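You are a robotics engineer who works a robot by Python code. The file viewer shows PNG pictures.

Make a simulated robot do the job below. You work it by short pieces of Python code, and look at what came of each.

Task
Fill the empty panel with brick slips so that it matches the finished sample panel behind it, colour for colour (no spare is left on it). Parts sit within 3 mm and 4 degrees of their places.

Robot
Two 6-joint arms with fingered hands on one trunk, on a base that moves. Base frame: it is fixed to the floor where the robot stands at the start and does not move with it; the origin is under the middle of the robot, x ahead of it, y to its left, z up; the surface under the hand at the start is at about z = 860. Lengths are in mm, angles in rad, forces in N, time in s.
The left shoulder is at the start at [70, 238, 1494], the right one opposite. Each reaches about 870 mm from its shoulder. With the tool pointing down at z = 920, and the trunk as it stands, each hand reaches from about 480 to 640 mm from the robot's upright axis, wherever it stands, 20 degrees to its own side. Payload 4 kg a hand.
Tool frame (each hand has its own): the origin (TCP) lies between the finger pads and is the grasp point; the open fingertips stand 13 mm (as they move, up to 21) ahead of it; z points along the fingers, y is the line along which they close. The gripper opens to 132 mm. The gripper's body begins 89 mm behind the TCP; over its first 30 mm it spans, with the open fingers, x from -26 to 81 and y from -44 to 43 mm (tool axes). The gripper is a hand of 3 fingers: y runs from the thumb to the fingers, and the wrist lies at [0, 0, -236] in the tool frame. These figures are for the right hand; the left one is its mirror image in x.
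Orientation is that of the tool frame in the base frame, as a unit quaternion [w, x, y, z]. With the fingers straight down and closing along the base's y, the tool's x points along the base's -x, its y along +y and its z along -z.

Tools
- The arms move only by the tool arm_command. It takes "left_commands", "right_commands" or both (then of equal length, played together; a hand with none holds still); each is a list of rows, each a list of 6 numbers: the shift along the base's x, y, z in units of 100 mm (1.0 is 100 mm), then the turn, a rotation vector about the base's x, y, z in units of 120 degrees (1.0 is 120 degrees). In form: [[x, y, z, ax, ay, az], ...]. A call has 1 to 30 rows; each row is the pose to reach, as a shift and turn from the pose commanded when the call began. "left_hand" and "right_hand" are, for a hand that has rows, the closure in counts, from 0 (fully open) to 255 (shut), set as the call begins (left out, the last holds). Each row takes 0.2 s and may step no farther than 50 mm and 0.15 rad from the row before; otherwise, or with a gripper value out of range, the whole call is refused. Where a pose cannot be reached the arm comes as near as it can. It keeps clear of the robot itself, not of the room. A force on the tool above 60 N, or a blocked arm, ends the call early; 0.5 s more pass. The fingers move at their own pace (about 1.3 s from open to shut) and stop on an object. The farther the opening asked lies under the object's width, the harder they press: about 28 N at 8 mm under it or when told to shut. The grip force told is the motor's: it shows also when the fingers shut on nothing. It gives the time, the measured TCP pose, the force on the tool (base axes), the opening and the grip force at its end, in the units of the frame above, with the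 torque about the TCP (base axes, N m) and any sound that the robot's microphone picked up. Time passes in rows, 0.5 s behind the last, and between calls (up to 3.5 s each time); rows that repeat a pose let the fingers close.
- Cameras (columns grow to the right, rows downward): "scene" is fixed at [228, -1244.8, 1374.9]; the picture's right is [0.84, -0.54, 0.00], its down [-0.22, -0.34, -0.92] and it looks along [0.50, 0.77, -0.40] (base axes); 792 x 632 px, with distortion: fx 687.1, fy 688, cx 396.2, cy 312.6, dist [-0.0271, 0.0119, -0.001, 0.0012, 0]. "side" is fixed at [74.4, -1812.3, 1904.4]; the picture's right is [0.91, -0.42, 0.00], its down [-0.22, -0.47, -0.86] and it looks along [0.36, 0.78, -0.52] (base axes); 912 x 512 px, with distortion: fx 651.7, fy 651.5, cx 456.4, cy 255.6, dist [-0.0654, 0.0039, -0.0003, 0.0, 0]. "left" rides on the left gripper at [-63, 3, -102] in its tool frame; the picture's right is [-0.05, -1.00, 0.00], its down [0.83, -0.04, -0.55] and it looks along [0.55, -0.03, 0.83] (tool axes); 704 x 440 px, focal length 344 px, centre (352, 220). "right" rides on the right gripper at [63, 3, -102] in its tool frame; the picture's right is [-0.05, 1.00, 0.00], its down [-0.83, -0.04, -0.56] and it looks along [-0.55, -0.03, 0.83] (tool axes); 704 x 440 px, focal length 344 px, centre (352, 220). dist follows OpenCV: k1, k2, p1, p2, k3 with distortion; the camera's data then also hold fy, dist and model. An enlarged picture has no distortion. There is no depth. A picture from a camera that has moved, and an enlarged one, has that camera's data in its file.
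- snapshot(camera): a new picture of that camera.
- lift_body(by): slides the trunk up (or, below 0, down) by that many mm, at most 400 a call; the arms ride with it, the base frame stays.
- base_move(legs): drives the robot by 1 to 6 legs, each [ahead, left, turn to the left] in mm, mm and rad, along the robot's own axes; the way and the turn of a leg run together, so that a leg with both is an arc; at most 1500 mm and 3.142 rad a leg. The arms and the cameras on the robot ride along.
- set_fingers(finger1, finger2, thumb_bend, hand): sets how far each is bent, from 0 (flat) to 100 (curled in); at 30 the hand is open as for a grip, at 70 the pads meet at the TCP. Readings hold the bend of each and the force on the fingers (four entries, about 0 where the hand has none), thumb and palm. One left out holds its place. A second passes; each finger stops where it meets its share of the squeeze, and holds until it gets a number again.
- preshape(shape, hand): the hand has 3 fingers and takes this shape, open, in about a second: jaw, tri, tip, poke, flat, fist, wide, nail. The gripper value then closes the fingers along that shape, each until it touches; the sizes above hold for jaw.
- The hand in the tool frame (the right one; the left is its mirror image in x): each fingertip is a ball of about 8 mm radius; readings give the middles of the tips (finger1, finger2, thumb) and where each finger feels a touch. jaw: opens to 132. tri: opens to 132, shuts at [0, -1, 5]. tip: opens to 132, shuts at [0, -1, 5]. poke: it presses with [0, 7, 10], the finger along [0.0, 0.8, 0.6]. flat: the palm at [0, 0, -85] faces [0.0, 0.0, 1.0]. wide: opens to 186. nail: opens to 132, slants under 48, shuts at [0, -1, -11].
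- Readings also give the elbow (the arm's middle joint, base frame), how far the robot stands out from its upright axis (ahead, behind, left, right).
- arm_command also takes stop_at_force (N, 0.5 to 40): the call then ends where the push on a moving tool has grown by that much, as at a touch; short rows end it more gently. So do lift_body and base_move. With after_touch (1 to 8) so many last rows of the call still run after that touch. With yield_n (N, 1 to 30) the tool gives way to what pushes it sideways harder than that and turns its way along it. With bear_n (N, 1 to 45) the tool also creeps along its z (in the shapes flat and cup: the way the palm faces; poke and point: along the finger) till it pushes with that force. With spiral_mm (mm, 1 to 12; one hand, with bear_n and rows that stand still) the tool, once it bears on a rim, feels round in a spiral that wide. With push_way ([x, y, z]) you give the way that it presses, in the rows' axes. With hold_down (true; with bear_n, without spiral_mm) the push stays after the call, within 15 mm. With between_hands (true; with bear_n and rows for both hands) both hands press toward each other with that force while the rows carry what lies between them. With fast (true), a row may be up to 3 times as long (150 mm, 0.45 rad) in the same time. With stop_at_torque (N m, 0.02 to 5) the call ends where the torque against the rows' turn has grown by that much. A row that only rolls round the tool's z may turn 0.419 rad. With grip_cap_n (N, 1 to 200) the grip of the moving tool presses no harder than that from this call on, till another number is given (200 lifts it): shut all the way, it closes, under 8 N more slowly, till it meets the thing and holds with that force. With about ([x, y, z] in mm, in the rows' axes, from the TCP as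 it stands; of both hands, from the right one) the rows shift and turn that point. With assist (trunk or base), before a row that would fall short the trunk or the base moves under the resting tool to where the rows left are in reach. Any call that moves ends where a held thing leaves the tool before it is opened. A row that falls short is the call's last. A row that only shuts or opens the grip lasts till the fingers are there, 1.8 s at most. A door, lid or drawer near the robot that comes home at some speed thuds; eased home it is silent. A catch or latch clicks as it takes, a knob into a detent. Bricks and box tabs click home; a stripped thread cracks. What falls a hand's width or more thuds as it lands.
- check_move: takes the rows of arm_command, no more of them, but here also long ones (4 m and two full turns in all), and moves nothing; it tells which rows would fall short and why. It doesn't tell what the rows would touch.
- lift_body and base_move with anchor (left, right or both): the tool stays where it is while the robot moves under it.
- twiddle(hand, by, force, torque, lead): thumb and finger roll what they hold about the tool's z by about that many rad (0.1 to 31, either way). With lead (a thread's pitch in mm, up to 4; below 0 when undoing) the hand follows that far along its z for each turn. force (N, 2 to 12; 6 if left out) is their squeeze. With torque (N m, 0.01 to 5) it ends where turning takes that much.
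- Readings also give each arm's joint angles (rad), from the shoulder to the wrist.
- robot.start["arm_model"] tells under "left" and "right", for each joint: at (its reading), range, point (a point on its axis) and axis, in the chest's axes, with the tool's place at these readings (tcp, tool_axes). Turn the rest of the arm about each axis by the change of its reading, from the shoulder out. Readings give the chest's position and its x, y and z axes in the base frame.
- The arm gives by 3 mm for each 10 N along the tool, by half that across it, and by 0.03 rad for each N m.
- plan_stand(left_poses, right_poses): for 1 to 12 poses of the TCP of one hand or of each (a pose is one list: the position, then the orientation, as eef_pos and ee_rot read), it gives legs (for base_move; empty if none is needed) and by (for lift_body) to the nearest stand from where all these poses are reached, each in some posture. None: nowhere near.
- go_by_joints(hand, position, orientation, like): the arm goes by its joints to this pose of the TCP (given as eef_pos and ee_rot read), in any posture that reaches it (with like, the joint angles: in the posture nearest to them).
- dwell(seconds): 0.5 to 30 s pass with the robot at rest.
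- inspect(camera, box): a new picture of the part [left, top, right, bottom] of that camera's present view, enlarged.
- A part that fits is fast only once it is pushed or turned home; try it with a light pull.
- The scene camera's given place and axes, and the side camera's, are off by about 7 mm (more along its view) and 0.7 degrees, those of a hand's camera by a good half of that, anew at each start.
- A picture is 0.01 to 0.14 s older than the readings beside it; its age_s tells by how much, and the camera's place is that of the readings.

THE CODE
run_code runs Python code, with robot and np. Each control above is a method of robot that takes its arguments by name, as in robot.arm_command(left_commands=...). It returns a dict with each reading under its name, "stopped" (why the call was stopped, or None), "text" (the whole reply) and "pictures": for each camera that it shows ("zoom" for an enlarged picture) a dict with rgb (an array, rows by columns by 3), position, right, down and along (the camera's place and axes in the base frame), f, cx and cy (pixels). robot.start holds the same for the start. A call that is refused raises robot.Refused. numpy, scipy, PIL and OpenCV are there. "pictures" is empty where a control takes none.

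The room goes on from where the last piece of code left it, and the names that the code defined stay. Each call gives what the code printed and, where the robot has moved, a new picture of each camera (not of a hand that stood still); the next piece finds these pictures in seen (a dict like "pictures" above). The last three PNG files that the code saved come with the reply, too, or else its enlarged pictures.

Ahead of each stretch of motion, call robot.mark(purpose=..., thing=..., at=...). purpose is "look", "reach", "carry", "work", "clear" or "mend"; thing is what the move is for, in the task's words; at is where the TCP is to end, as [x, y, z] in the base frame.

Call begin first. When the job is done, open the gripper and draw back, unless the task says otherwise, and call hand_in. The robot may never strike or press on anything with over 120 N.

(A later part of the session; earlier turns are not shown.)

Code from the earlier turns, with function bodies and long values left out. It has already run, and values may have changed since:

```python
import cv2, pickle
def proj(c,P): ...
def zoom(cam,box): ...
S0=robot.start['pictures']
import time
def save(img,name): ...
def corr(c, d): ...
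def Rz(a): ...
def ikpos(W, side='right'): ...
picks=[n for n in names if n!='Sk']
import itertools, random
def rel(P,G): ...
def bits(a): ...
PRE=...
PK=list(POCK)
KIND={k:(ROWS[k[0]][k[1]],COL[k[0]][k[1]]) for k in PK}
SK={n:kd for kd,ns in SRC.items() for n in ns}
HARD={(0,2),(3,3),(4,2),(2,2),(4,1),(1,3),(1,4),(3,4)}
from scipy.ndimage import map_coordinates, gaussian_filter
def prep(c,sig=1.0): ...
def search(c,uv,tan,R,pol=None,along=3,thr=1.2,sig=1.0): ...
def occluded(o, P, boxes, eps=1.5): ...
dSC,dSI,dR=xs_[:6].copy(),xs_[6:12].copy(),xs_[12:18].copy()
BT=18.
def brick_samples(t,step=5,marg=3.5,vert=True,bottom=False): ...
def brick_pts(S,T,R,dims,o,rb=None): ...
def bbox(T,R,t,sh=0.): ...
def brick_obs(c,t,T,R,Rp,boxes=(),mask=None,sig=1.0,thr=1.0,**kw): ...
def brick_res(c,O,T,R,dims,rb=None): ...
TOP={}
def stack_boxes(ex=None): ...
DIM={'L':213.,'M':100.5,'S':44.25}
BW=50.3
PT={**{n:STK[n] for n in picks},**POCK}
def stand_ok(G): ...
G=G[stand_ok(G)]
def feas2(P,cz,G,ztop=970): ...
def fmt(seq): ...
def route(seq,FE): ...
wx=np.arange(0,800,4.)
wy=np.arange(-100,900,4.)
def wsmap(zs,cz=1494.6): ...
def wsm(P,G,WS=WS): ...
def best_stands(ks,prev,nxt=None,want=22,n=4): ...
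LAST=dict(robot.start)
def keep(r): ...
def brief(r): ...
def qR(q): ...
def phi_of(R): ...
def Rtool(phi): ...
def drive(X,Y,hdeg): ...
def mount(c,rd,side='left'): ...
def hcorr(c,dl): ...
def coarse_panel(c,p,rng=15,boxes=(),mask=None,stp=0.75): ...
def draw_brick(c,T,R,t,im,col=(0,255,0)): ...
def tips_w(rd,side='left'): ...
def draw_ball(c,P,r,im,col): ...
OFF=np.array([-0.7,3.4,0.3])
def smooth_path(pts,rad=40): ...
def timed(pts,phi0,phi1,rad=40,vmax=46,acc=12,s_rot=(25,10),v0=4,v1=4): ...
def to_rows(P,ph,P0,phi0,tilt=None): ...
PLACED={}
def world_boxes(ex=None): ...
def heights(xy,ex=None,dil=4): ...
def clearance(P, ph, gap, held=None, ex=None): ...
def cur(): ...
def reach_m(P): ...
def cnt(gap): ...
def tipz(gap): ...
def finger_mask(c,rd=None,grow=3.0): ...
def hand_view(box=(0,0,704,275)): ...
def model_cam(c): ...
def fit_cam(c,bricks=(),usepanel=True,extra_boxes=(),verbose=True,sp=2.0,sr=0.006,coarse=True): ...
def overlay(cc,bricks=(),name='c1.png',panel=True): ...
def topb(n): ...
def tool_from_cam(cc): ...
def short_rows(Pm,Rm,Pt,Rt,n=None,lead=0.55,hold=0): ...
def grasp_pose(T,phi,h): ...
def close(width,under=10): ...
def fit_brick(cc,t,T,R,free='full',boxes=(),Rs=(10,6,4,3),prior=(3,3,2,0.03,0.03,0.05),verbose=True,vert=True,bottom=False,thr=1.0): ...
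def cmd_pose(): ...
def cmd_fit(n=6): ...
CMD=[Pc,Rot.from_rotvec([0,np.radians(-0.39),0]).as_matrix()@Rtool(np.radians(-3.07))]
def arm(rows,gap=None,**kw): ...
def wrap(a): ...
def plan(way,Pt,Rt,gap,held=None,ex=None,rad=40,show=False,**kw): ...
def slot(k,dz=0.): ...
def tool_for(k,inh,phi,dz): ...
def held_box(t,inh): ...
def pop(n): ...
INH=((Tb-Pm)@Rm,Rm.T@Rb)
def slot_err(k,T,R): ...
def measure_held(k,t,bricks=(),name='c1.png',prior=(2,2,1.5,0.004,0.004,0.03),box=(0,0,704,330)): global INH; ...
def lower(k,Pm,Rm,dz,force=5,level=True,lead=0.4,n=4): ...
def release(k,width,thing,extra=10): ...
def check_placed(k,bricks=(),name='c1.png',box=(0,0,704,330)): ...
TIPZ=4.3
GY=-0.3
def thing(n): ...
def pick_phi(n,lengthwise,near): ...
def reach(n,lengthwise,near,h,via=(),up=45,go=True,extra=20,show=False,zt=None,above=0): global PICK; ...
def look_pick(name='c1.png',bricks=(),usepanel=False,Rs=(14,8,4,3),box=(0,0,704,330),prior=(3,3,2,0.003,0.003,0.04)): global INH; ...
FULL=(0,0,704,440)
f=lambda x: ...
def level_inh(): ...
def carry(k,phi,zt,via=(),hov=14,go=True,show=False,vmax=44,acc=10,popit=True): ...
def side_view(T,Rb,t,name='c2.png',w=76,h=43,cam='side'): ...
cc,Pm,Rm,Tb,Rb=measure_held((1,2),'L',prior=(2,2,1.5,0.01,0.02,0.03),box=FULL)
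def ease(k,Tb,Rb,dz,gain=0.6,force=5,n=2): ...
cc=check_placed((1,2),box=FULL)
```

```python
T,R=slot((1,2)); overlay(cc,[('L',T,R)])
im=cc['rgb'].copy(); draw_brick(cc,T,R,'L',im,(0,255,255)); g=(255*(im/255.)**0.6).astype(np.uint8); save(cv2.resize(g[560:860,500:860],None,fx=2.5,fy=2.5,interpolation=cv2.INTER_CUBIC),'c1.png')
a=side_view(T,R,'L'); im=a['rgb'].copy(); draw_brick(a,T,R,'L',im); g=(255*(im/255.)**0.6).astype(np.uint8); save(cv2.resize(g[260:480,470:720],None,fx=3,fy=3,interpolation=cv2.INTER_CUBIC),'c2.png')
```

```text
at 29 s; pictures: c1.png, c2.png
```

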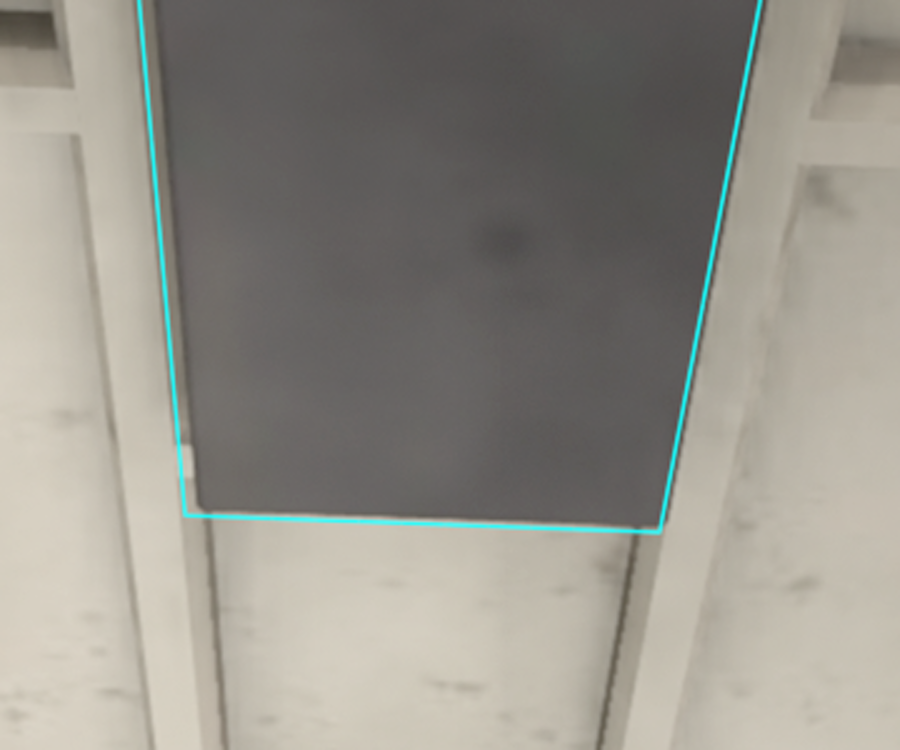

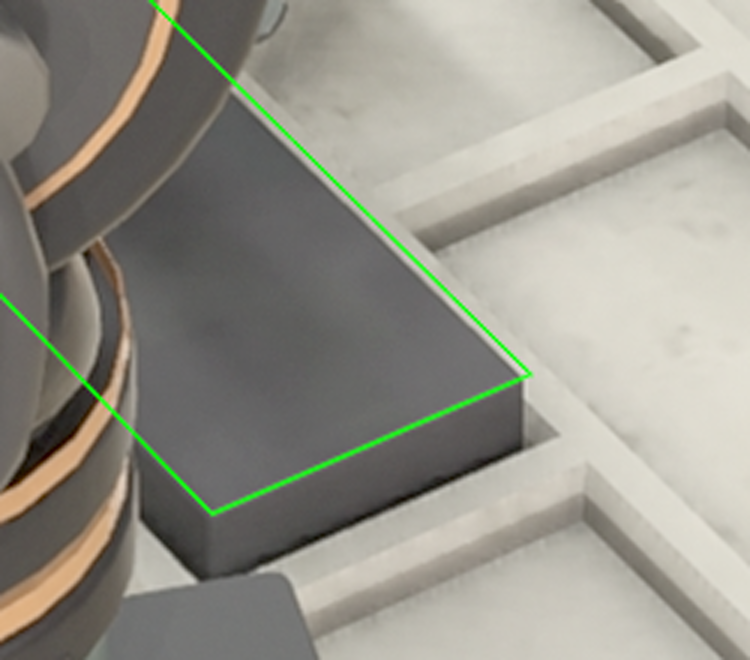

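```python
def search_first(c,uv,tan,R,outw,along=3,thr=1.0,frac=0.35):
    g=prep(c,1.0); n=np.c_[-tan[:,1],tan[:,0]]*outw[:,None]; s=np.arange(-R-1,R+1.01,0.5); a=np.linspace(-along,along,5)
    pts=uv[:,None,None,:]+s[None,:,None,None]*n[:,None,None,:]+a[None,None,:,None]*tan[:,None,None,:]
    pr=np.stack([map_coordinates(g[...,k],[pts[...,1],pts[...,0]],order=1,mode='nearest') for k in range(3)],-1).mean(2)
    mag=np.linalg.norm(pr[:,2:]-pr[:,:-2],axis=2)/np.sqrt(3); ss=s[1:-1]
    pk=np.zeros_like(mag,bool); pk[:,1:-1]=(mag[:,1:-1]>=mag[:,:-2])&(mag[:,1:-1]>=mag[:,2:])&(mag[:,1:-1]>np.maximum(frac*mag.max(1,keepdims=True),thr))
    ok=pk.any(1); k=np.clip(pk.argmax(1),1,len(ss)-2); i=np.arange(len(uv)); y0,y1,y2=mag[i,k-1],mag[i,k],mag[i,k+1]; den=np.minimum(y0-2*y1+y2,-1e-6)
    off=ss[k]+np.clip(0.5*(y0-y2)/den,-1,1)*0.5; H,W=g.shape[:2]
    ok&=(uv[:,0]>R+3)&(uv[:,0]<W-R-3)&(uv[:,1]>R+3)&(uv[:,1]<H-R-3)
    return off,n,y1,ok
FIRST=[0]
_brick_obs0=brick_obs
def brick_obs(c,t,T,R,Rp,boxes=(),mask=None,sig=1.0,thr=1.0,**kw):
    if not FIRST[0]: return _brick_obs0(c,t,T,R,Rp,boxes,mask,sig,thr,**kw)
    S=brick_samples(t,**kw); o=np.array(c['position']); P,A,vis,sil=brick_pts(S,T,R,(DIM[t],BW,BT),o)
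    vis=vis&(((P-o)@np.array(c['along']))>20); uv=proj(c,P); tt=proj(c,P+A)-uv; ln=np.linalg.norm(tt,axis=1); tt/=ln[:,None]
    H,W=c['rgb'].shape[:2]; vis&=(uv[:,0]>0)&(uv[:,0]<W-1)&(uv[:,1]>0)&(uv[:,1]<H-1)&(ln>0.35*c['f']/np.linalg.norm(P-o,axis=1))
    if len(boxes): vis&=~occluded(o,P,boxes)
    if mask is not None: vis&=~mask[np.clip(uv[:,1],0,H-1).astype(int),np.clip(uv[:,0],0,W-1).astype(int)]
    if not vis.any(): return np.zeros((0,14))
    outw=np.sign(((proj(c,P+(S[:,:3]+S[:,3:6])@R.T)-uv)*np.c_[-tt[:,1],tt[:,0]]).sum(1)); outw[outw==0]=1
    a=search(c,uv[vis],tt[vis],Rp,thr=thr); b_=search_first(c,uv[vis],tt[vis],Rp,outw[vis],thr=thr,frac=FIRST[0]); sl=sil[vis]
    off=np.where(sl,b_[0],a[0]); n=np.where(sl[:,None],b_[1],a[1]); st=np.where(sl,b_[2],a[2]); ok=np.where(sl,b_[3],a[3])
    return np.c_[S[vis],uv[vis]+off[:,None]*n,n,st,sl][ok]
def refit_placed(cc,k,verbose=True):
    t=KIND[k][0]; T,R=slot(k); FIRST[0]=0.22 if KIND[k][1]=='k' else 0.5
    try: Tb,Rb=fit_brick(cc,t,T,R,boxes=[b_ for b_ in world_boxes() if np.linalg.norm(b_[0][:2]-T[:2])>8],Rs=(12,8,5,3),prior=(2,2,2,0.01,0.01,0.03),vert=False,verbose=verbose)
    finally: FIRST[0]=0
    e,w=slot_err(k,Tb,Rb); print('PLACED',k,'off (u,v,z)',e,'deg',w); return Tb,Rb
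def check_placed(k,bricks=(),name='c1.png',box=FULL):
    t=KIND[k][0]; V=hand_view(box); V['mask']=finger_mask(V,grow=1.0); T,R=slot(k)
    cc=fit_cam(V,bricks,extra_boxes=[bbox(T,R,t,-1.5)]); PLACED[k]=refit_placed(cc,k); overlay(cc,[(t,*PLACED[k])]+list(bricks),name); return cc
PLACED[1,2]=refit_placed(cc,(1,2))
r=reach('My',True,10,5.0,up=50,go=False,show=True,extra=19)
```

```text
slip [-1.65  4.32 -1.31] [-0.84  0.    0.25] n 137 med 0.12 sd [0.06 0.33 0.08] [0.09 0.17 0.02]
PLACED (1, 2) off (u,v,z) [-4.5  -1.05 -1.31] deg [-0.11 -0.83  0.25]
to [ 417.57 -106.53  895.78] phi 18.5
[[ 565.32 -649.94  903.04  -82.42   10.44    0.24  585.66]
 [ 564.31 -646.23  921.68  -81.53   29.08    0.24  572.67]
 [ 559.53 -628.63  936.03  -79.03   43.43    0.26  555.69]
 [ 550.79 -596.5   943.99  -74.59   51.39    0.32  536.42]
 [ 539.4  -554.6   945.78  -67.82   53.18    0.36  518.78]
 [ 528.28 -513.7   945.78  -60.2    53.18    0.35  505.66]
 [ 518.12 -476.36  945.78  -52.58   53.18    0.36  496.55]
 [ 508.53 -441.08  945.78  -44.95   43.19    0.38  490.6 ]
 [ 499.24 -406.91  945.78  -37.33   53.18    0.42  487.39]
 [ 490.07 -373.18  945.78  -29.7    53.18    0.47  486.73]
 [ 480.85 -339.26  945.78  -22.07   53.18    0.53  488.6 ]
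 [ 471.4  -304.52  945.78  -14.45   53.18    0.61  493.11]
 [ 461.51 -268.15  945.78   -6.82   54.06    0.51  500.57]
 [ 450.84 -228.9   945.78    0.81   36.      0.38  511.62]
 [ 439.26 -186.3   945.73    8.14   35.95    0.29  526.95]
 [ 428.64 -147.26  942.68   13.78   32.9     0.25  545.5 ]
 [ 421.22 -119.97  934.34   17.11   24.56    0.26  563.41]
 [ 417.81 -107.44  920.67   18.45   48.07    0.31  577.66]
 [ 417.57 -106.53  903.29   18.45   30.69    0.38  588.46]
 [ 417.57 -106.53  895.78   18.45   23.18    0.4   593.03]]
20 rows; clear [10, 29, 43, 51, 53, 53, 53, 43, 53, 53, 53, 53, 54, 36, 36, 33, 25, 48, 31, 23] reach min 0.24 r max 593.0 | every row is in reach
at 29 s; pictures: scene, side
```

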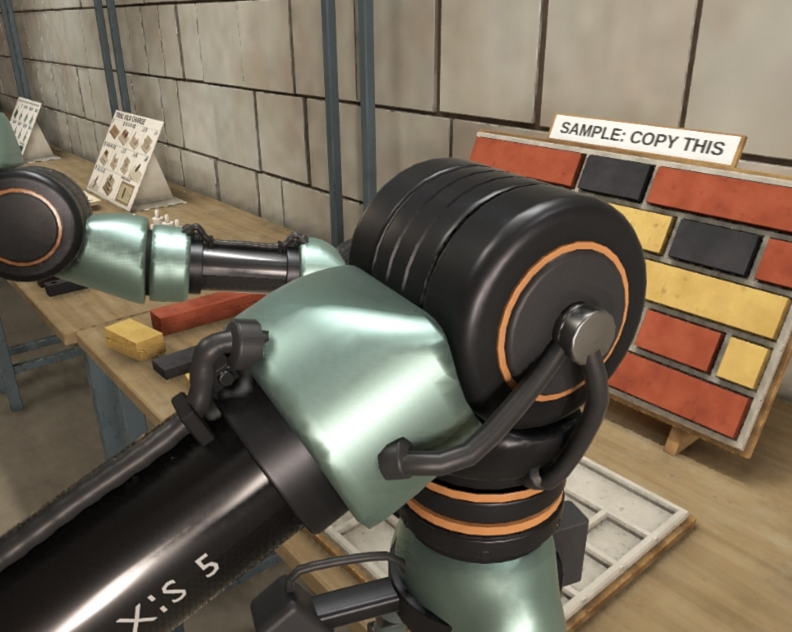

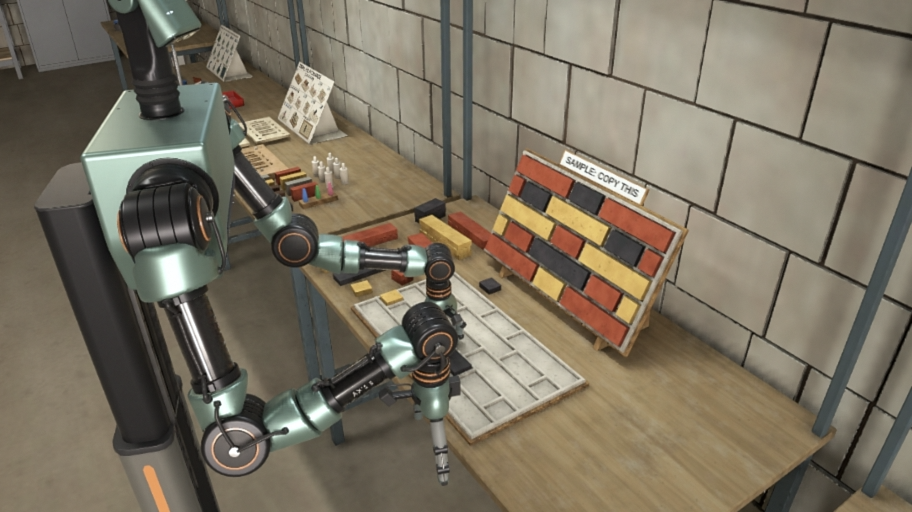

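```python
def refit_placed(cc,k,verbose=False):
    t=KIND[k][0]; T,R=slot(k); FIRST[0]=0.22 if KIND[k][1]=='k' else 0.5; B=[b_ for b_ in world_boxes() if np.linalg.norm(b_[0][:2]-T[:2])>8]
    try:
        Tf,Rf=fit_brick(cc,t,T,R,boxes=B,Rs=(12,8,5,3),prior=(2,2,2,0.01,0.01,0.03),vert=False,verbose=verbose)
        Tb,Rb=fit_brick(cc,t,T,R,boxes=B,Rs=(12,8,5,4),prior=(2,2,0.01,0.00005,0.00005,0.03),vert=False,verbose=verbose)
        res=np.abs(brick_res(cc,cc['Ob'],Tb,Rb,(DIM[t],BW,BT)))
    finally: FIRST[0]=0
    print('PLACED',k,'flat fit',slot_err(k,Tb,Rb)[0][:2],slot_err(k,Tb,Rb)[1][2].round(2),'res px',np.median(res).round(2),len(res),'| free fit',*slot_err(k,Tf,Rf)); return Tb,Rb
PLACED[1,2]=refit_placed(cc,(1,2))
r=reach('My',True,10,5.0,up=50,extra=19)
cc,Pm,Rm,Tb,Rb=look_pick(box=(0,0,704,330))
```

```text
PLACED (1, 2) flat fit [-0.55 -0.87] 0.07 res px 0.19 139 | free fit [-4.5  -1.05 -1.31] [-0.11 -0.83  0.25]
to [ 417.57 -106.53  895.78] phi 18.5
20 rows; clear [10, 29, 43, 51, 53, 53, 53, 43, 53, 53, 53, 53, 54, 36, 36, 33, 25, 48, 31, 23] reach min 0.24 r max 593.0 | every row is in reach
t 33.7 stop None pos [417.3, -106.5, 895.0] phi 18.64 tilt [-0.26  0.19] F [0.7, -0.3, 0.6] T [-0.02, -0.01, -0.01] gap 120.1 grip 0.1
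   reading-cmd [-0.27  0.03 -0.78] [0.19 0.26 0.19]
slip [ 0.19 -2.8   1.85] [-0.06  0.49 -0.13] n 109 med 0.28 sd [0.05 0.06 0.05] [0.12 0.11 0.09]
slip in tool [ 1.11 -2.5  -2.5 ] yaw 0.07 depth of the pinch 6.8 | camera-cmd [ 0.55 -0.36  0.06]
at 34 s; pictures: scene, left, side, c1.png
```

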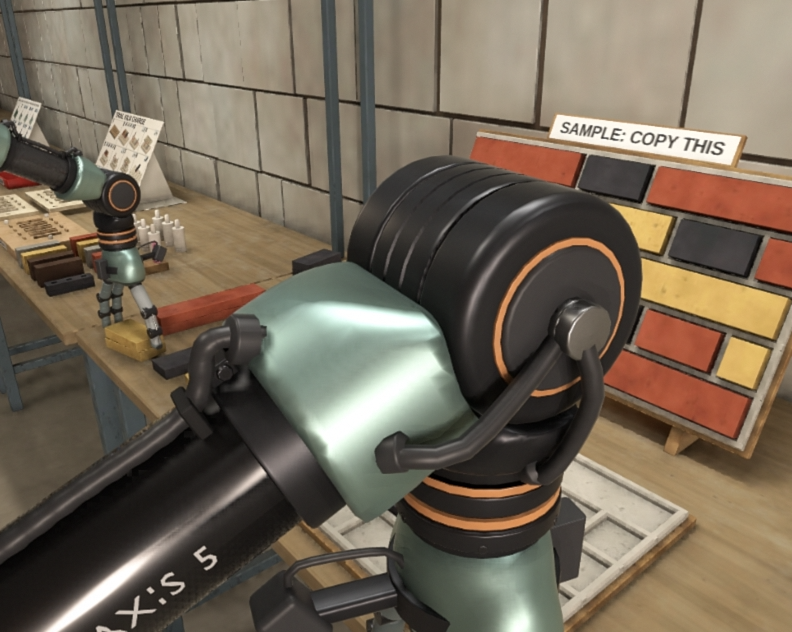

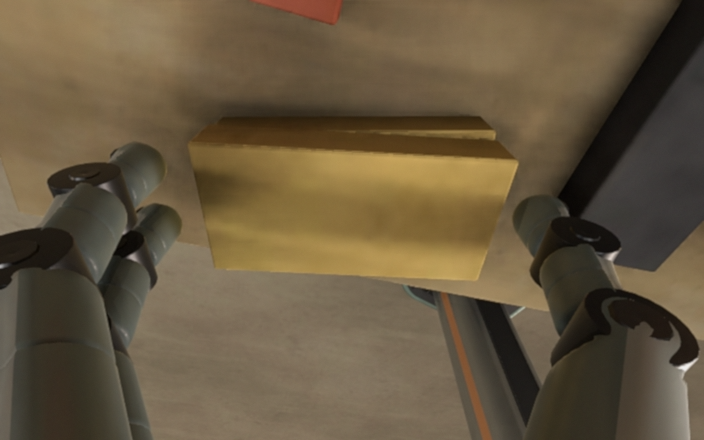

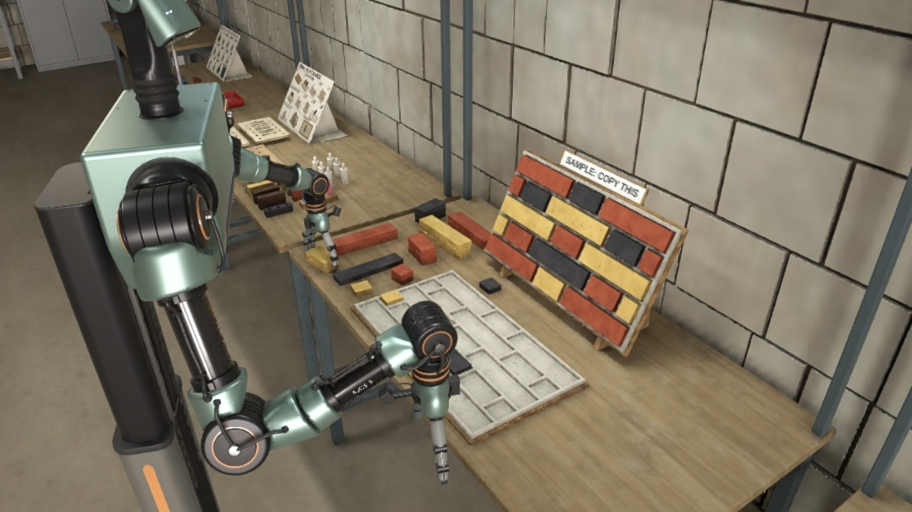

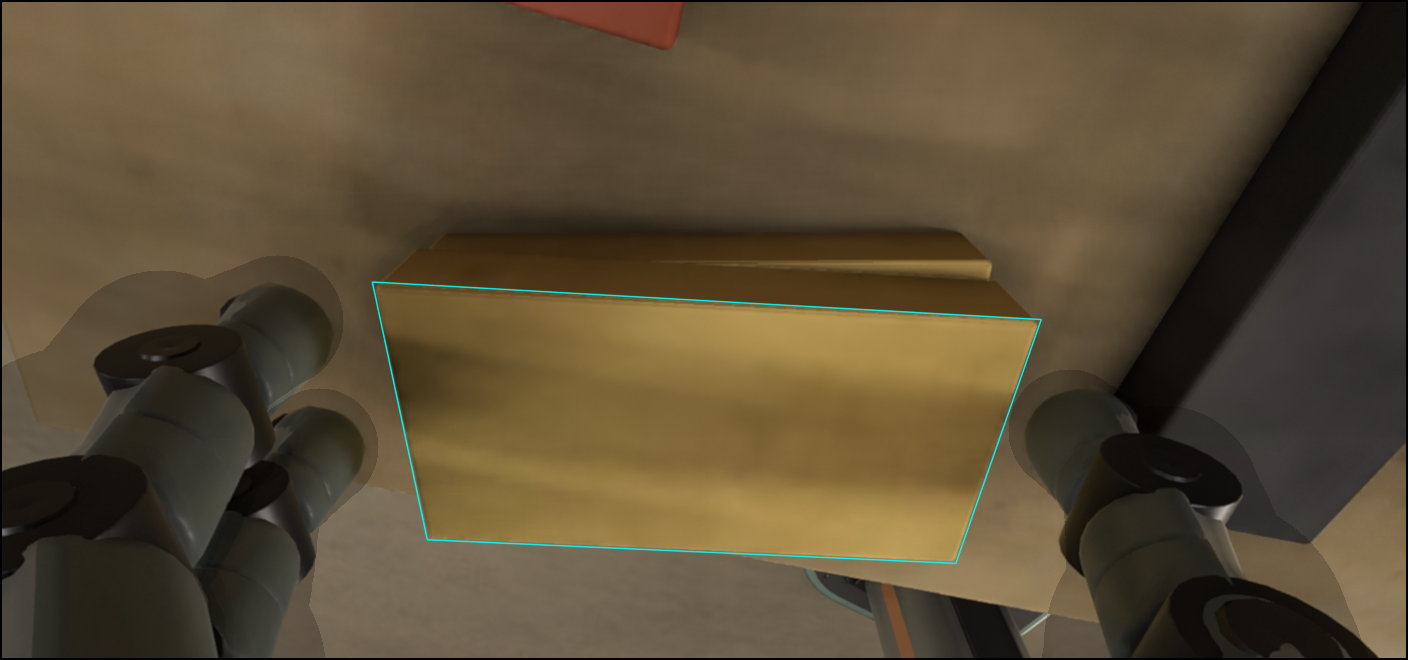

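```python
def close_at(Pm,Rm,Tb,Rb,h=None,gain=0.8,under=12):
    global INH
    h=PICK['h'] if h is None else h
    e=INH[0]-[0,GY,TIPZ-h]; D=Rm@e*gain; yaw=np.arctan2(INH[1][1,0],INH[1][0,0]); yaw=(yaw+np.pi/4)%(np.pi/2)-np.pi/4
    wz=-yaw if abs(yaw)>np.radians(0.6) else 0.
    if np.abs(D).max()<0.9 and wz==0: rows=[[0,0,0,0,0,0]]
    else: rows=[[float(v) for v in np.r_[D/100,0,0,wz/(2*np.pi/3)]]]*3
    print('close, shift',np.array(rows[0][:3])*100,np.degrees(wz))
    r=arm(rows,PICK['w']-under); print(r['left_fingertips'],r['left_finger forces']); return r
r=close_at(Pm,Rm,Tb,Rb)
cc,Pm,Rm,Tb,Rb=look_pick(box=(0,0,704,330))
carry((0,1),8,940,go=False)
```

```text
close, shift [-0.28 -1.95  1.44] 0.0
t 34.8 stop None pos [417.6, -107.2, 895.9] phi 18.64 tilt [-0.24  0.08] F [0.6, 1.1, 0.4] T [-0.11, -0.01, 0.0] gap 95.9 grip 28.1
   reading-cmd [ 0.32  1.28 -1.32] [0.08 0.24 0.19]
[[-12.4, 54.0, 5.9], [12.9, 53.8, 5.6], [-0.1, -56.9, 5.2]] [8.5, 8.6, 0.0, 0.1, 16.5, 0.0]
slip [ 0.35 -2.66  0.98] [ 0.19  1.17 -0.54] n 72 med 0.3 sd [0.06 0.11 0.08] [0.17 0.16 0.13]
slip in tool [ 1.67 -2.44 -0.75] yaw 0.5 depth of the pinch 5.0 | camera-cmd [ 1.53  1.85 -0.5 ]
to [ 506.61 -653.36  903.55] phi 8.2 tilt [ 0.91 -0.36]
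20 rows; clear [7, 22, 33, 40, 43, 43, 43, 43, 42, 42, 42, 42, 42, 42, 42, 40, 35, 26, 12, 6] reach min 0.16 r max 587.0 | left hand would fall short: row 17, 18, 19, 20 (row 17: the arm would meet the robot's body; short by 24.0 mm and 0.0 rad; no clear posture reaches the last pose from here; it does with the base -71.0 mm ahead and -71.0 to the left; it does with the tool turned by [-0.262, -0.035, 0.0] rad about the base axes; with assist the robot looks for a place from which the rows are in reach)
at 35 s; pictures: scene, left, side, c1.png
```

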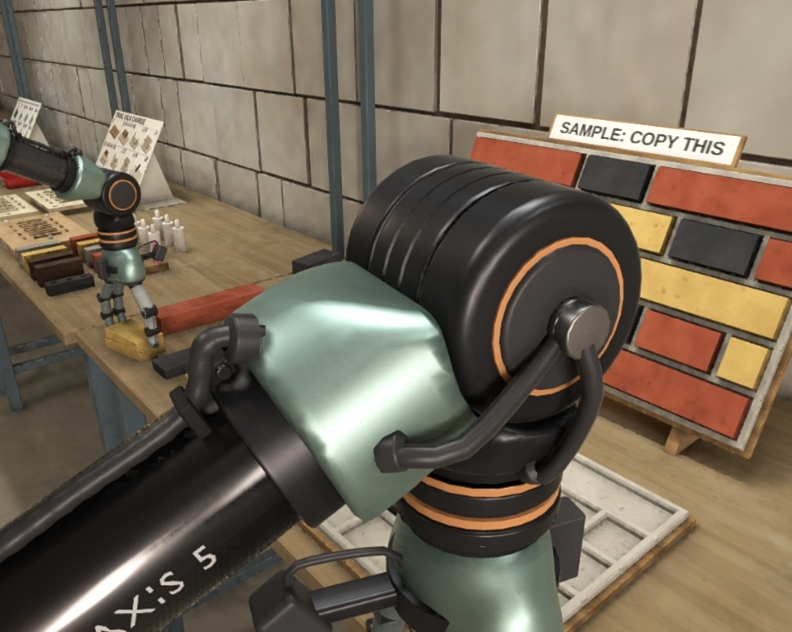

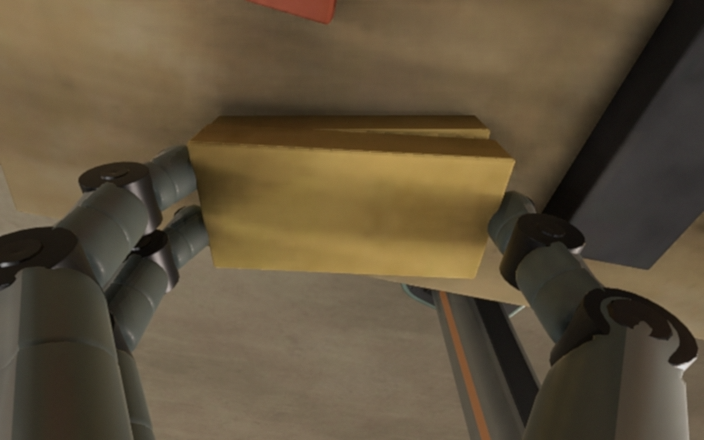

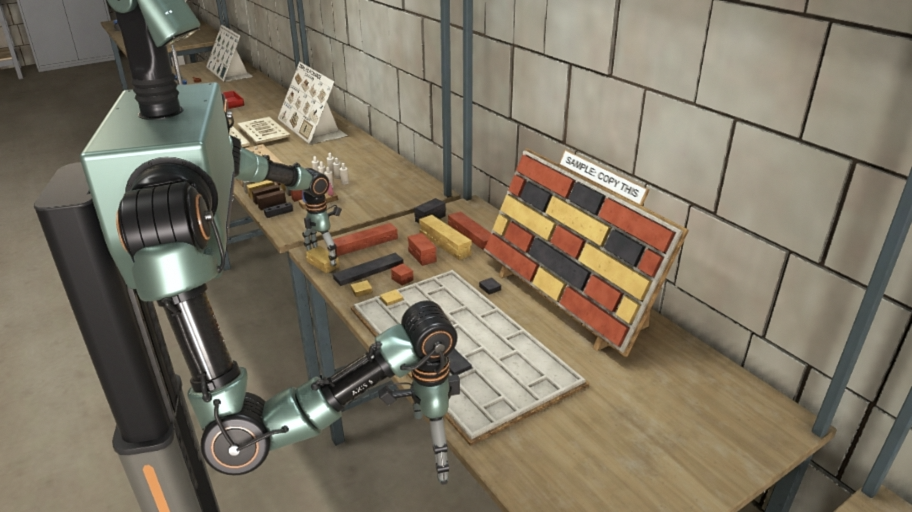

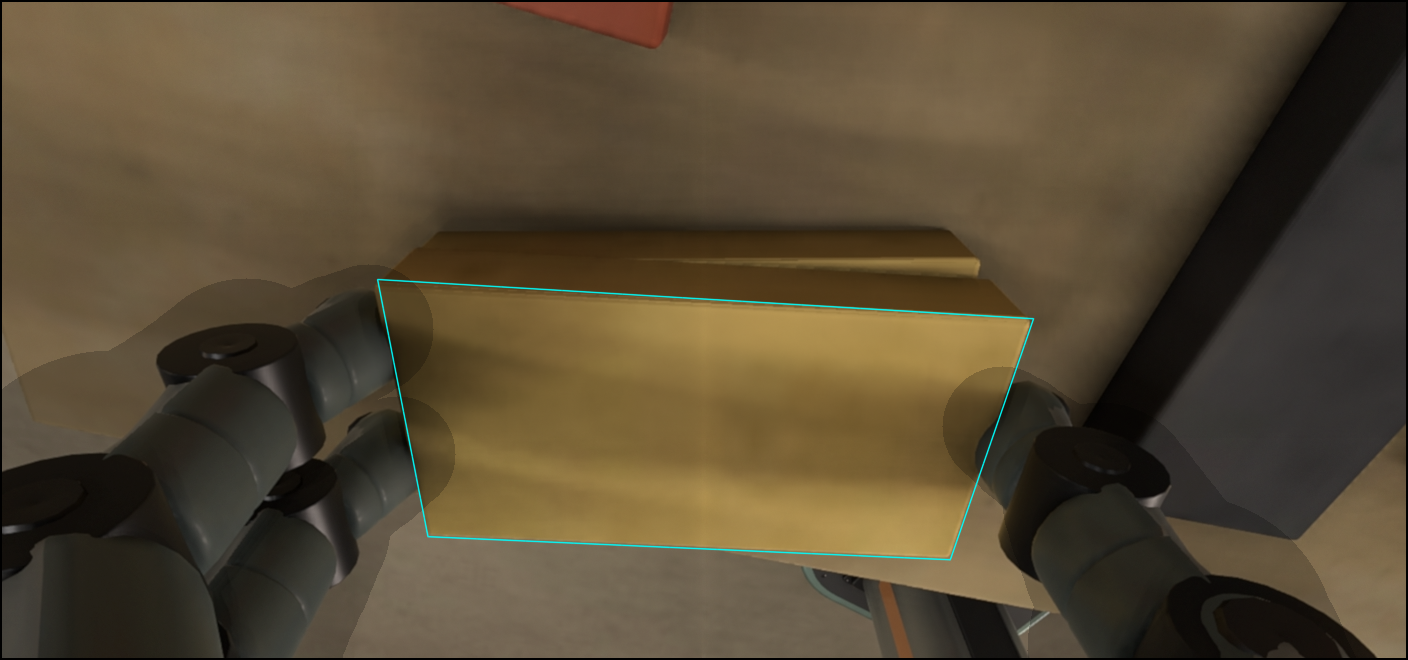

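```python
def check_at(Pc,phi=None):
    st=LAST['robot x, y, heading']; W=Rz(st[2])@np.array([Pc[0],Pc[1],0])+[st[0],st[1],Pc[2]]
    mid=Rz(st[2])@np.array([450,330,0])+[st[0],st[1],945]
    rows=[[*((q-CMD[0])/100).tolist(),0,0,0] for q in (mid,W)]
    return robot.check_move(left_commands=rows)['text'].split('\n')[0]
t0=time.time(); BND={}
for z in (892,950):
    for x in (300,350,400,440,480,520,550):
        lo,hi=20,330
        if not check_at((x,hi,z)).startswith('every'): print(z,x,'no',check_at((x,hi,z))[:120]); continue
        while hi-lo>5:
            m=(lo+hi)/2
            if check_at((x,m,z)).startswith('every'): hi=m
            else: lo=m
        k=ikpos(np.array([x-3,hi,z+236-1494.6]),'left'); BND[z,x]=hi
        print(z,x,round(hi),'q1',k['q1'].round(2),'q2',k['q2'].round(2),'el',k['el'].round(0),check_at((x,lo-3,z))[38:90])
print(time.time()-t0)
```

```text
892 300 194 q1 [-0.35] q2 [-0.16] el [[ -14.  186. -308.]]  2: the arm would meet the robot's body; short by 12
892 350 185 q1 [-0.2] q2 [-0.17] el [[  34.  183. -316.]]  2: the arm would meet the robot's body; short by 12
892 400 175 q1 [-0.04] q2 [-0.17] el [[  84.  182. -317.]]  2: the arm would meet the robot's body; short by 11
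892 440 170 q1 [0.09] q2 [-0.17] el [[ 125.  184. -312.]]  2: the arm would meet the robot's body; short by 8.
892 480 165 q1 [0.23] q2 [-0.16] el [[ 168.  187. -301.]]  2: the arm would meet the robot's body; short by 7.
892 520 146 q1 [0.39] q2 [-0.18] el [[ 214.  181. -280.]]  2: the arm would meet the robot's body; short by 13
892 550 98 q1 [0.58] q2 [-0.24] el [[ 262.  161. -244.]]  2: the arm would meet the robot's body; short by 51
950 300 204 q1 [-0.37] q2 [-0.16] el [[ -19.  186. -306.]]  2: the arm would meet the robot's body; short by 12
950 350 194 q1 [-0.21] q2 [-0.17] el [[  30.  182. -315.]]  2: the arm would meet the robot's body; short by 11
950 400 190 q1 [-0.05] q2 [-0.16] el [[  80.  186. -318.]]  2: the arm would meet the robot's body; short by 6.
950 440 180 q1 [0.07] q2 [-0.17] el [[ 120.  183. -313.]]  2: the arm would meet the robot's body; short by 9.
950 480 175 q1 [0.2] q2 [-0.16] el [[ 160.  186. -304.]]  2: the arm would meet the robot's body; short by 8.
950 520 160 q1 [0.35] q2 [-0.17] el [[ 202.  183. -287.]]  2: the arm would meet the robot's body; short by 13
950 550 136 q1 [0.47] q2 [-0.2] el [[ 235.  173. -266.]]  2: the arm would meet the robot's body; short by 13
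51.63383722305298
at 35 s; pictures: scene, side
```

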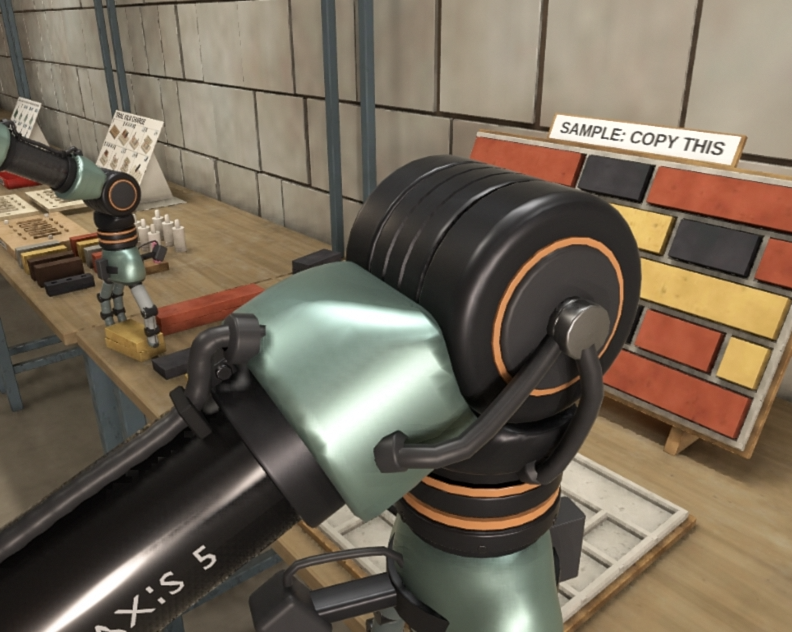

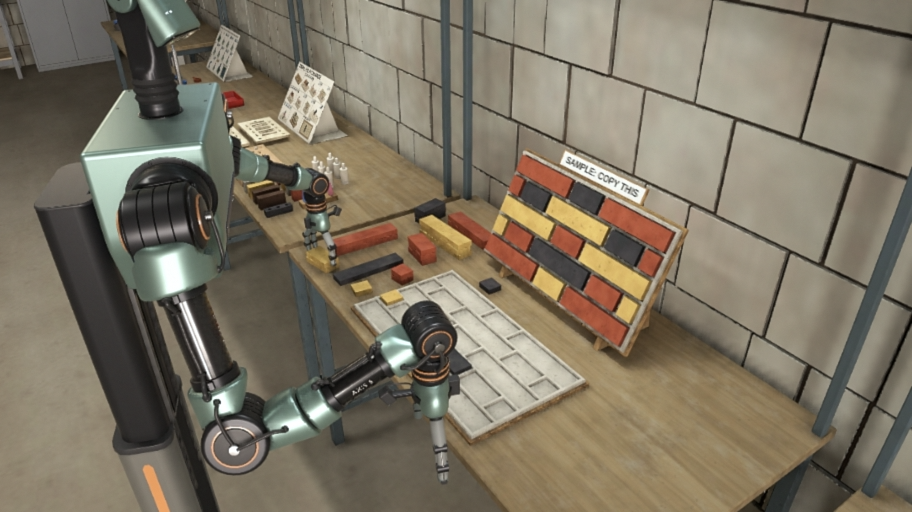

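```python
_ik0=ikpos
def ikpos(W,side='right'):
    k=_ik0(W,side); k['m']=np.minimum(k['m'],k['q2']+0.16+0.33*np.maximum(0,k['q1']-0.36)); return k
WS=wsmap((890,950))
def beam2(FB,done,held,used,mask0,width=1500,seed=0,stock=None):
    rnd=random.Random(seed); st=[(0,mask0,frozenset(done),held,used,())]; n_ev=2*(19-len(done))-(1 if held else 0)
    for step in range(n_ev):
        nx={}
        for mv,mask,dn,hd,us,seq in st:
            avail=[k for k in PK if k not in dn and all(q in dn for q in PRE.get(k,[]))]; acts=[]
            if hd is None:
                for n in picks:
                    if not any(KIND[k]==SK[n] for k in avail): continue
                    u=list(us)
                    if n in('Lr1','Lr2'):
                        ii=int(n[-1])-1
                        if u[ii]>=2: continue
                        u[ii]+=1
                    acts.append((n,SK[n],dn,tuple(u)))
            else: acts=[(k,None,dn|{k},us) for k in avail if KIND[k]==hd]
            for k,h2,d2,u2 in acts:
                m=mask&FB['left',k]; mv2=mv
                if m.bit_count()<(1 if mv==0 else 4): m=FB['left',k]; mv2=mv+1
                key=(d2,h2,u2,mv2,m.bit_count())
                if key not in nx: nx[key]=(mv2,m,d2,h2,u2,seq+(('left',k,mv2),))
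        st=sorted(nx.values(),key=lambda s:s[0]-0.06*np.log(s[1].bit_count())-0.35*sum(1 for k in s[2] if k in HARD)+rnd.random()*0.25)[:width]
    return sorted(st,key=lambda s:s[0])
def route2(seq,FE,start):
    groups={}
    for hd,k,g in seq:
        if g>0: groups.setdefault(g,[]).append(k)
    sets=[np.flatnonzero(np.all([FE['left',k][:-1] for k in ks],0)) for g,ks in sorted(groups.items())]
    sets=[s if len(s)<600 else s[np.random.RandomState(0).choice(len(s),600,replace=False)] for s in sets]
    prev=np.array([start]); cost=np.zeros(1); back=[]
    for s in sets:
        D=np.linalg.norm(G[s][:,None,:2]-prev[None,:,:2],axis=2)+400*np.abs(G[s][:,None,2]-prev[None,:,2])+cost[None]
        back.append(D.argmin(1)); cost=D.min(1); prev=G[s]
    i=cost.argmin(); tot=cost[i]; out=[]
    for s,bk in zip(sets[::-1],back[::-1]): out.append(G[s[i]]); i=bk[i]
    return tot,out[::-1]
gx=np.arange(-60,461,15); gy=np.arange(-1150,1,15); gh=np.radians(np.arange(-55,31,5))
G=np.array(np.meshgrid(gx,gy,gh,indexing='ij')).reshape(3,-1).T.astype(float); G=G[stand_ok(G)]
def replan(held,used,marg=18,seeds=4,top=4):
    here=np.array(LAST['robot x, y, heading'])
    FE={('left',k):np.r_[wsm(P+OFF,G)>marg,wsm(P+OFF,here)>3] for k,P in PT.items()}; FB={k:bits(v) for k,v in FE.items()}; cand=[]
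    for seed in range(seeds):
        for s in beam2(FB,set(PLACED),held,used,1<<len(G),seed=seed)[:8]:
            tot,st=route2(s[5],FE,here); cand.append((tot+300*s[0],s[0],tot,s[5],st))
    cand.sort(key=lambda c:c[0]); seen_=set()
    for c in cand:
        if fmt(c[3]) in seen_: continue
        seen_.add(fmt(c[3])); print(c[1],round(c[2]),('| ' if c[3][0][2] else '')+fmt(c[3]),'\n    ',[(int(s[0]),int(s[1]),round(np.degrees(s[2]))) for s in c[4]])
        if len(seen_)>=top: break
    return cand
cand=replan(('M','y'),(0,0))
```

```text
8 2231 (01) Sr | (30) Lr1 (00) Lr1 | (02) Sy (14) | Ly (32) Mr (21) Ly (20) Ly | (22) Mr (13) | Mk (41) Lr2 (40) Mk (31) Lr2 | (42) Sr (34) | Mk | (33) Mr (11) 
     [(135, -640, -15), (60, -835, -15), (180, -535, -30), (120, -610, -35), (285, -475, -30), (165, -865, -20), (345, -535, -20), (210, -640, -25)]
8 2235 (01) | Lr1 (00) Lr1 | (02) Sy (14) | Ly (32) Mr (21) Ly (20) Sr (30) Ly | (22) Mr (13) Mr (11) | Mk (41) Lr2 (40) Mk (31) Lr2 | (42) Sr (34) | Mk | (33) 
     [(135, -640, -15), (60, -835, -15), (180, -535, -30), (120, -610, -35), (285, -475, -30), (165, -865, -20), (315, -505, -25), (300, -520, -45)]
8 2235 (01) | Lr1 (00) Lr1 | (02) Sy (14) | Ly (32) Mr (21) Ly (20) Ly | (22) Mr (13) Mr (11) | Mk (41) Lr2 | (42) Sr (34) Sr (30) | Lr2 (40) Mk (31) Mk | (33) 
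     [(135, -640, -15), (60, -835, -15), (180, -535, -30), (120, -610, -35), (285, -475, -30), (165, -865, -20), (315, -505, -25), (300, -520, -45)]
8 2235 (01) | Lr1 (00) Lr1 | (02) Sy (14) | Ly (32) Mr (21) Ly (20) Ly | (22) Mr (13) Mr (11) | Mk (41) Lr2 (40) Lr2 | (42) Sr (34) Sr (30) | Mk (31) Mk | (33) 
     [(135, -640, -15), (60, -835, -15), (180, -535, -30), (120, -610, -35), (285, -475, -30), (165, -865, -20), (315, -505, -25), (300, -520, -45)]
at 35 s; pictures: none, as the robot has not moved
```

```python
def wsm(P,G):
    q=rel(P,np.atleast_2d(G)); return map_coordinates(WS,[(q[:,0]-wx[0])/4,(q[:,1]-wy[0])/4],order=1,mode='constant',cval=-200)
cand=replan(('M','y'),(0,0),seeds=6)
```

```text
14 2631 | (01) Sy | (14) | Ly (32) Mr | (21) Ly (20) Ly | (22) | Lr1 (00) Mr (11) Lr1 | (02) | Mk | (41) Lr2 (40) Lr2 | (42) Mr | (13) Sr | (34) | Sr (30) Mk (31) Mk | (33) 
     [(30, -760, -15), (30, -760, -35), (165, -520, -35), (165, -520, -40), (150, -565, -45), (90, -550, -25), (0, -595, -40), (240, -415, -35), (300, -565, -35), (195, -715, -25), (75, -745, -30), (165, -685, -40), (210, -370, -40), (240, -460, -55)]
15 2670 | (01) Sy | (14) | Ly (32) Mr | (21) Ly (20) Ly | (22) | Lr1 (00) Mr (11) Lr1 | (02) | Mk | (41) Lr2 | (42) Mr | (13) Sr (30) Sr | (34) | Lr2 (40) Mk | (31) Mk | (33) 
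     [(30, -760, -15), (30, -760, -35), (165, -520, -35), (165, -520, -40), (150, -565, -45), (90, -550, -25), (0, -595, -40), (240, -415, -35), (300, -565, -35), (195, -715, -25), (75, -745, -30), (165, -685, -40), (225, -355, -40), (210, -370, -40), (240, -460, -55)]
14 3023 | (01) | Ly (32) Mr | (21) Ly (20) Ly | (22) Sy | (14) | Sr (30) Lr1 (00) Mr (11) Lr1 | (02) Sr | (34) | Mk | (41) Lr2 (40) Lr2 | (42) Mr | (13) | Mk (31) Mk | (33) 
     [(60, -640, -30), (165, -520, -35), (165, -520, -40), (30, -880, -20), (30, -880, -20), (120, -610, -20), (60, -790, -30), (165, -745, -30), (285, -475, -30), (300, -565, -35), (195, -715, -25), (90, -655, -40), (210, -370, -40), (240, -460, -55)]
15 2761 | (01) Sy | (14) | Ly (32) Mr | (21) Ly (20) Ly | (22) | Lr1 (00) Mr (11) Lr1 | (02) | Mk | (41) Lr2 (40) Lr2 | (42) Mr | (13) Sr | (34) | Sr (30) Mk | (33) | Mk (31) 
     [(30, -760, -15), (30, -760, -35), (165, -520, -35), (165, -520, -40), (150, -565, -45), (90, -550, -25), (0, -595, -40), (240, -415, -35), (300, -565, -35), (195, -715, -25), (75, -745, -30), (165, -745, -30), (255, -430, -30), (240, -460, -55), (210, -370, -40)]
at 35 s; pictures: none, as the robot has not moved
```

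```python
for cz in (1494.6,1460,1430,1400):
    WS=wsmap((888,948),cz); print('== trunk',cz); cand=replan(('M','y'),(0,0),marg=12,seeds=3,top=1)
WS=wsmap((888,948))
```

```text
== trunk 1494.6
10 3057 | (01) Lr1 (00) Lr1 | (02) Sy (14) | Ly (32) Mr (21) Ly (20) Mr (11) Ly | (22) Sr (34) Sr (30) | Mk | (41) Lr2 (40) Lr2 | (42) | Mk (31) Mk | (33) Mr | (13) 
     [(-45, -460, -35), (30, -865, -20), (150, -490, -40), (150, -835, -20), (330, -520, -25), (285, -550, -40), (255, -580, -40), (240, -430, -35), (135, -640, -35), (45, -655, -35)]
== trunk 1460
10 2634 | (01) Lr1 (00) Lr1 | (02) Sy (14) | Ly (32) Mr (21) Ly (20) Mr (11) Ly | (22) Mr | (13) Sr (34) Sr (30) | Mk | (41) Lr2 (40) Lr2 | (42) | Mk (31) Mk | (33) 
     [(-30, -520, -35), (-30, -865, -25), (105, -460, -40), (105, -670, -35), (105, -850, -25), (285, -505, -25), (270, -505, -40), (270, -505, -45), (225, -445, -35), (210, -445, -55)]
== trunk 1430
8 2848 | (01) Lr1 (00) Lr1 | (02) Sy (14) | Ly (32) Mr (21) Ly (20) Ly | (22) Mr (13) | Mk (41) Lr2 (40) Sr (30) Mk (31) Lr2 | (42) Sr (34) | Mk | (33) Mr (11) 
     [(-60, -505, -30), (-45, -880, -25), (75, -430, -40), (45, -580, -40), (210, -460, -35), (105, -865, -20), (300, -550, -20), (120, -655, -25)]
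== trunk 1400
10 2379 | (01) Sr (34) | Ly (32) Mr (21) | Mk (41) | Lr2 (42) Lr2 | (00) Ly (22) Ly (20) | Lr1 (40) Lr1 | (02) Sy (14) | Mr (13) | Sr (30) Mk (31) Mk | (33) Mr (11) 
     [(105, -835, -15), (75, -460, -35), (180, -445, -35), (210, -505, -40), (105, -550, -40), (60, -655, -20), (-45, -880, -20), (30, -610, -35), (195, -460, -30), (90, -640, -30)]
at 35 s; pictures: none, as the robot has not moved
```

```python
groups=[[(0,1),'Lr1',(0,0)],[(0,2),'Sy',(1,4)],['Ly',(3,2),'Mr',(2,1),(2,0)],[(2,2),'Mr',(1,3)],['Mk',(4,1),'Lr2',(4,0),(3,1)],[(4,2),'Sr',(3,4)],['Mk'],[(3,3)]]
gx=np.arange(-120,461,10); gy=np.arange(-1000,-300,10); gh=np.radians(np.arange(-56,11,3))
G=np.array(np.meshgrid(gx,gy,gh,indexing='ij')).reshape(3,-1).T.astype(float); G=G[stand_ok(G)]
for cz in (1494.6,1470,1450,1435,1420):
    WS=wsmap((888,945),cz); out=[]
    for g in groups:
        m=np.min([wsm(PT[k]+OFF,G) for k in g],0); i=m.argmax(); out.append((int(m[i]),(int(G[i,0]),int(G[i,1]),round(np.degrees(G[i,2])))))
    print(cz,out)
```

```text
1494.6 [(20, (-40, -450, -38)), (22, (30, -880, -20)), (29, (130, -400, -47)), (8, (80, -600, -41)), (13, (220, -400, -38)), (21, (160, -870, -20)), (117, (310, -320, -23)), (175, (190, -890, -35))]
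1470 [(31, (-50, -450, -38)), (30, (10, -870, -20)), (22, (110, -400, -44)), (15, (70, -600, -41)), (21, (210, -400, -38)), (27, (150, -880, -20)), (129, (320, -320, -17)), (176, (190, -940, -29))]
1450 [(29, (-60, -460, -35)), (27, (-10, -880, -20)), (21, (100, -430, -41)), (19, (60, -600, -41)), (21, (200, -400, -38)), (27, (140, -890, -17)), (133, (320, -320, -14)), (172, (160, -750, -47))]
1435 [(29, (-70, -460, -35)), (29, (0, -890, -17)), (21, (90, -410, -41)), (16, (40, -600, -41)), (17, (190, -420, -38)), (29, (130, -890, -17)), (138, (330, -330, -11)), (168, (170, -940, -26))]
1420 [(28, (-80, -460, -35)), (27, (-20, -890, -17)), (21, (80, -430, -38)), (19, (40, -600, -38)), (20, (190, -420, -35)), (25, (120, -900, -17)), (138, (330, -330, -8)), (165, (160, -930, -26))]
at 35 s; pictures: none, as the robot has not moved
```

```python
CZ=1455; WS=wsmap((888,945),CZ)
def level(inh_R,Rm):
    Rw=Rm@inh_R; return Rm.T@Rz(np.arctan2(Rw[1,0],Rw[0,0]))
FLAT=(3,3,2,0.0002,0.0002,0.04)
Tb,Rb=fit_brick(cc,'M',TOP['My'][:3],Rz(TOP['My'][3]),boxes=world_boxes('My'),Rs=(14,8,4,3),prior=FLAT); INH=((Tb-Pm)@Rm,Rm.T@Rb); print(INH[0])
here=np.array(LAST['robot x, y, heading'])
ST=best_stands(groups[0],here,np.array([0,-880,np.radians(-20)]),want=28)
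def ride(P,R,a,b_):
    Q=Rz(b_[2]-a[2]); return Q@(P-[a[0],a[1],0])+[b_[0],b_[1],0],Q@R
def lift_to_ride(k,phi,ST,z,dzbody=0,via=(),go=True,show=False):
    """carry to where the slip, after the base has gone to ST, hangs over its pocket"""
    here=np.array(LAST['robot x, y, heading']); t=KIND[k][0]; n=PICK['n']
    Pt,Rt=tool_for(k,INH,np.radians(phi),0); Pt=Pt+OFF; Pt[2]=z-dzbody; Pt,Rt=ride(Pt,Rt,ST,here)
    if not PICK.get('popped'): pop(n); PICK['popped']=True
    zt=Pt[2]; way=[np.r_[CMD[0][:2],zt]]+[np.array(v,float) for v in via]
    print('to',Pt,np.degrees(phi_of(Rt)).round(1))
    rows,ok=plan(way,Pt,Rt,PICK['w']-5,held_box(t,INH),rad=[((zt-CMD[0][2])*0.6,100)]+[150]*len(via),show=show,vmax=44,acc=10,v0=2,v1=3,s_rot=((zt-CMD[0][2])*0.9,0))
    if ok and go:
        robot.mark(purpose='carry',thing=thing(n),at=[float(v) for v in tool_for(k,INH,np.radians(phi),0)[0]+OFF]); r=arm(rows); print(r['left_finger forces']); return r
lift_to_ride((0,1),8,ST,935,-40,go=False)
```

```text
slip [-0.04 -1.6  -0.86] [0.   0.   2.76] n 35 med 0.32 sd [0.06 0.13 0.18] [0.01 0.01 0.19]
[ 1.64 -1.34 19.1 ]
(-50, -480, -35) margin 24.0 travel 902.0 clear [389.] [24, 26, 107]
(-60, -460, -38) margin 27.0 travel 987.0 clear [384.] [38, 27, 121]
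(-60, -450, -38) margin 28.0 travel 1006.0 clear [376.] [30, 27, 114]
(-60, -460, -35) margin 25.0 travel 945.0 clear [378.] [25, 28, 101]
to [ 598.53 -634.75  975.  ] 28.6
19 rows; clear [-13, 4, 25, 42, 53, 58, 58, 58, 58, 48, 48, 48, 48, 48, 48, 48, 48, 48, 48] reach min 0.07 r max 586.0 | every row is in reach
at 35 s; pictures: scene, side
```

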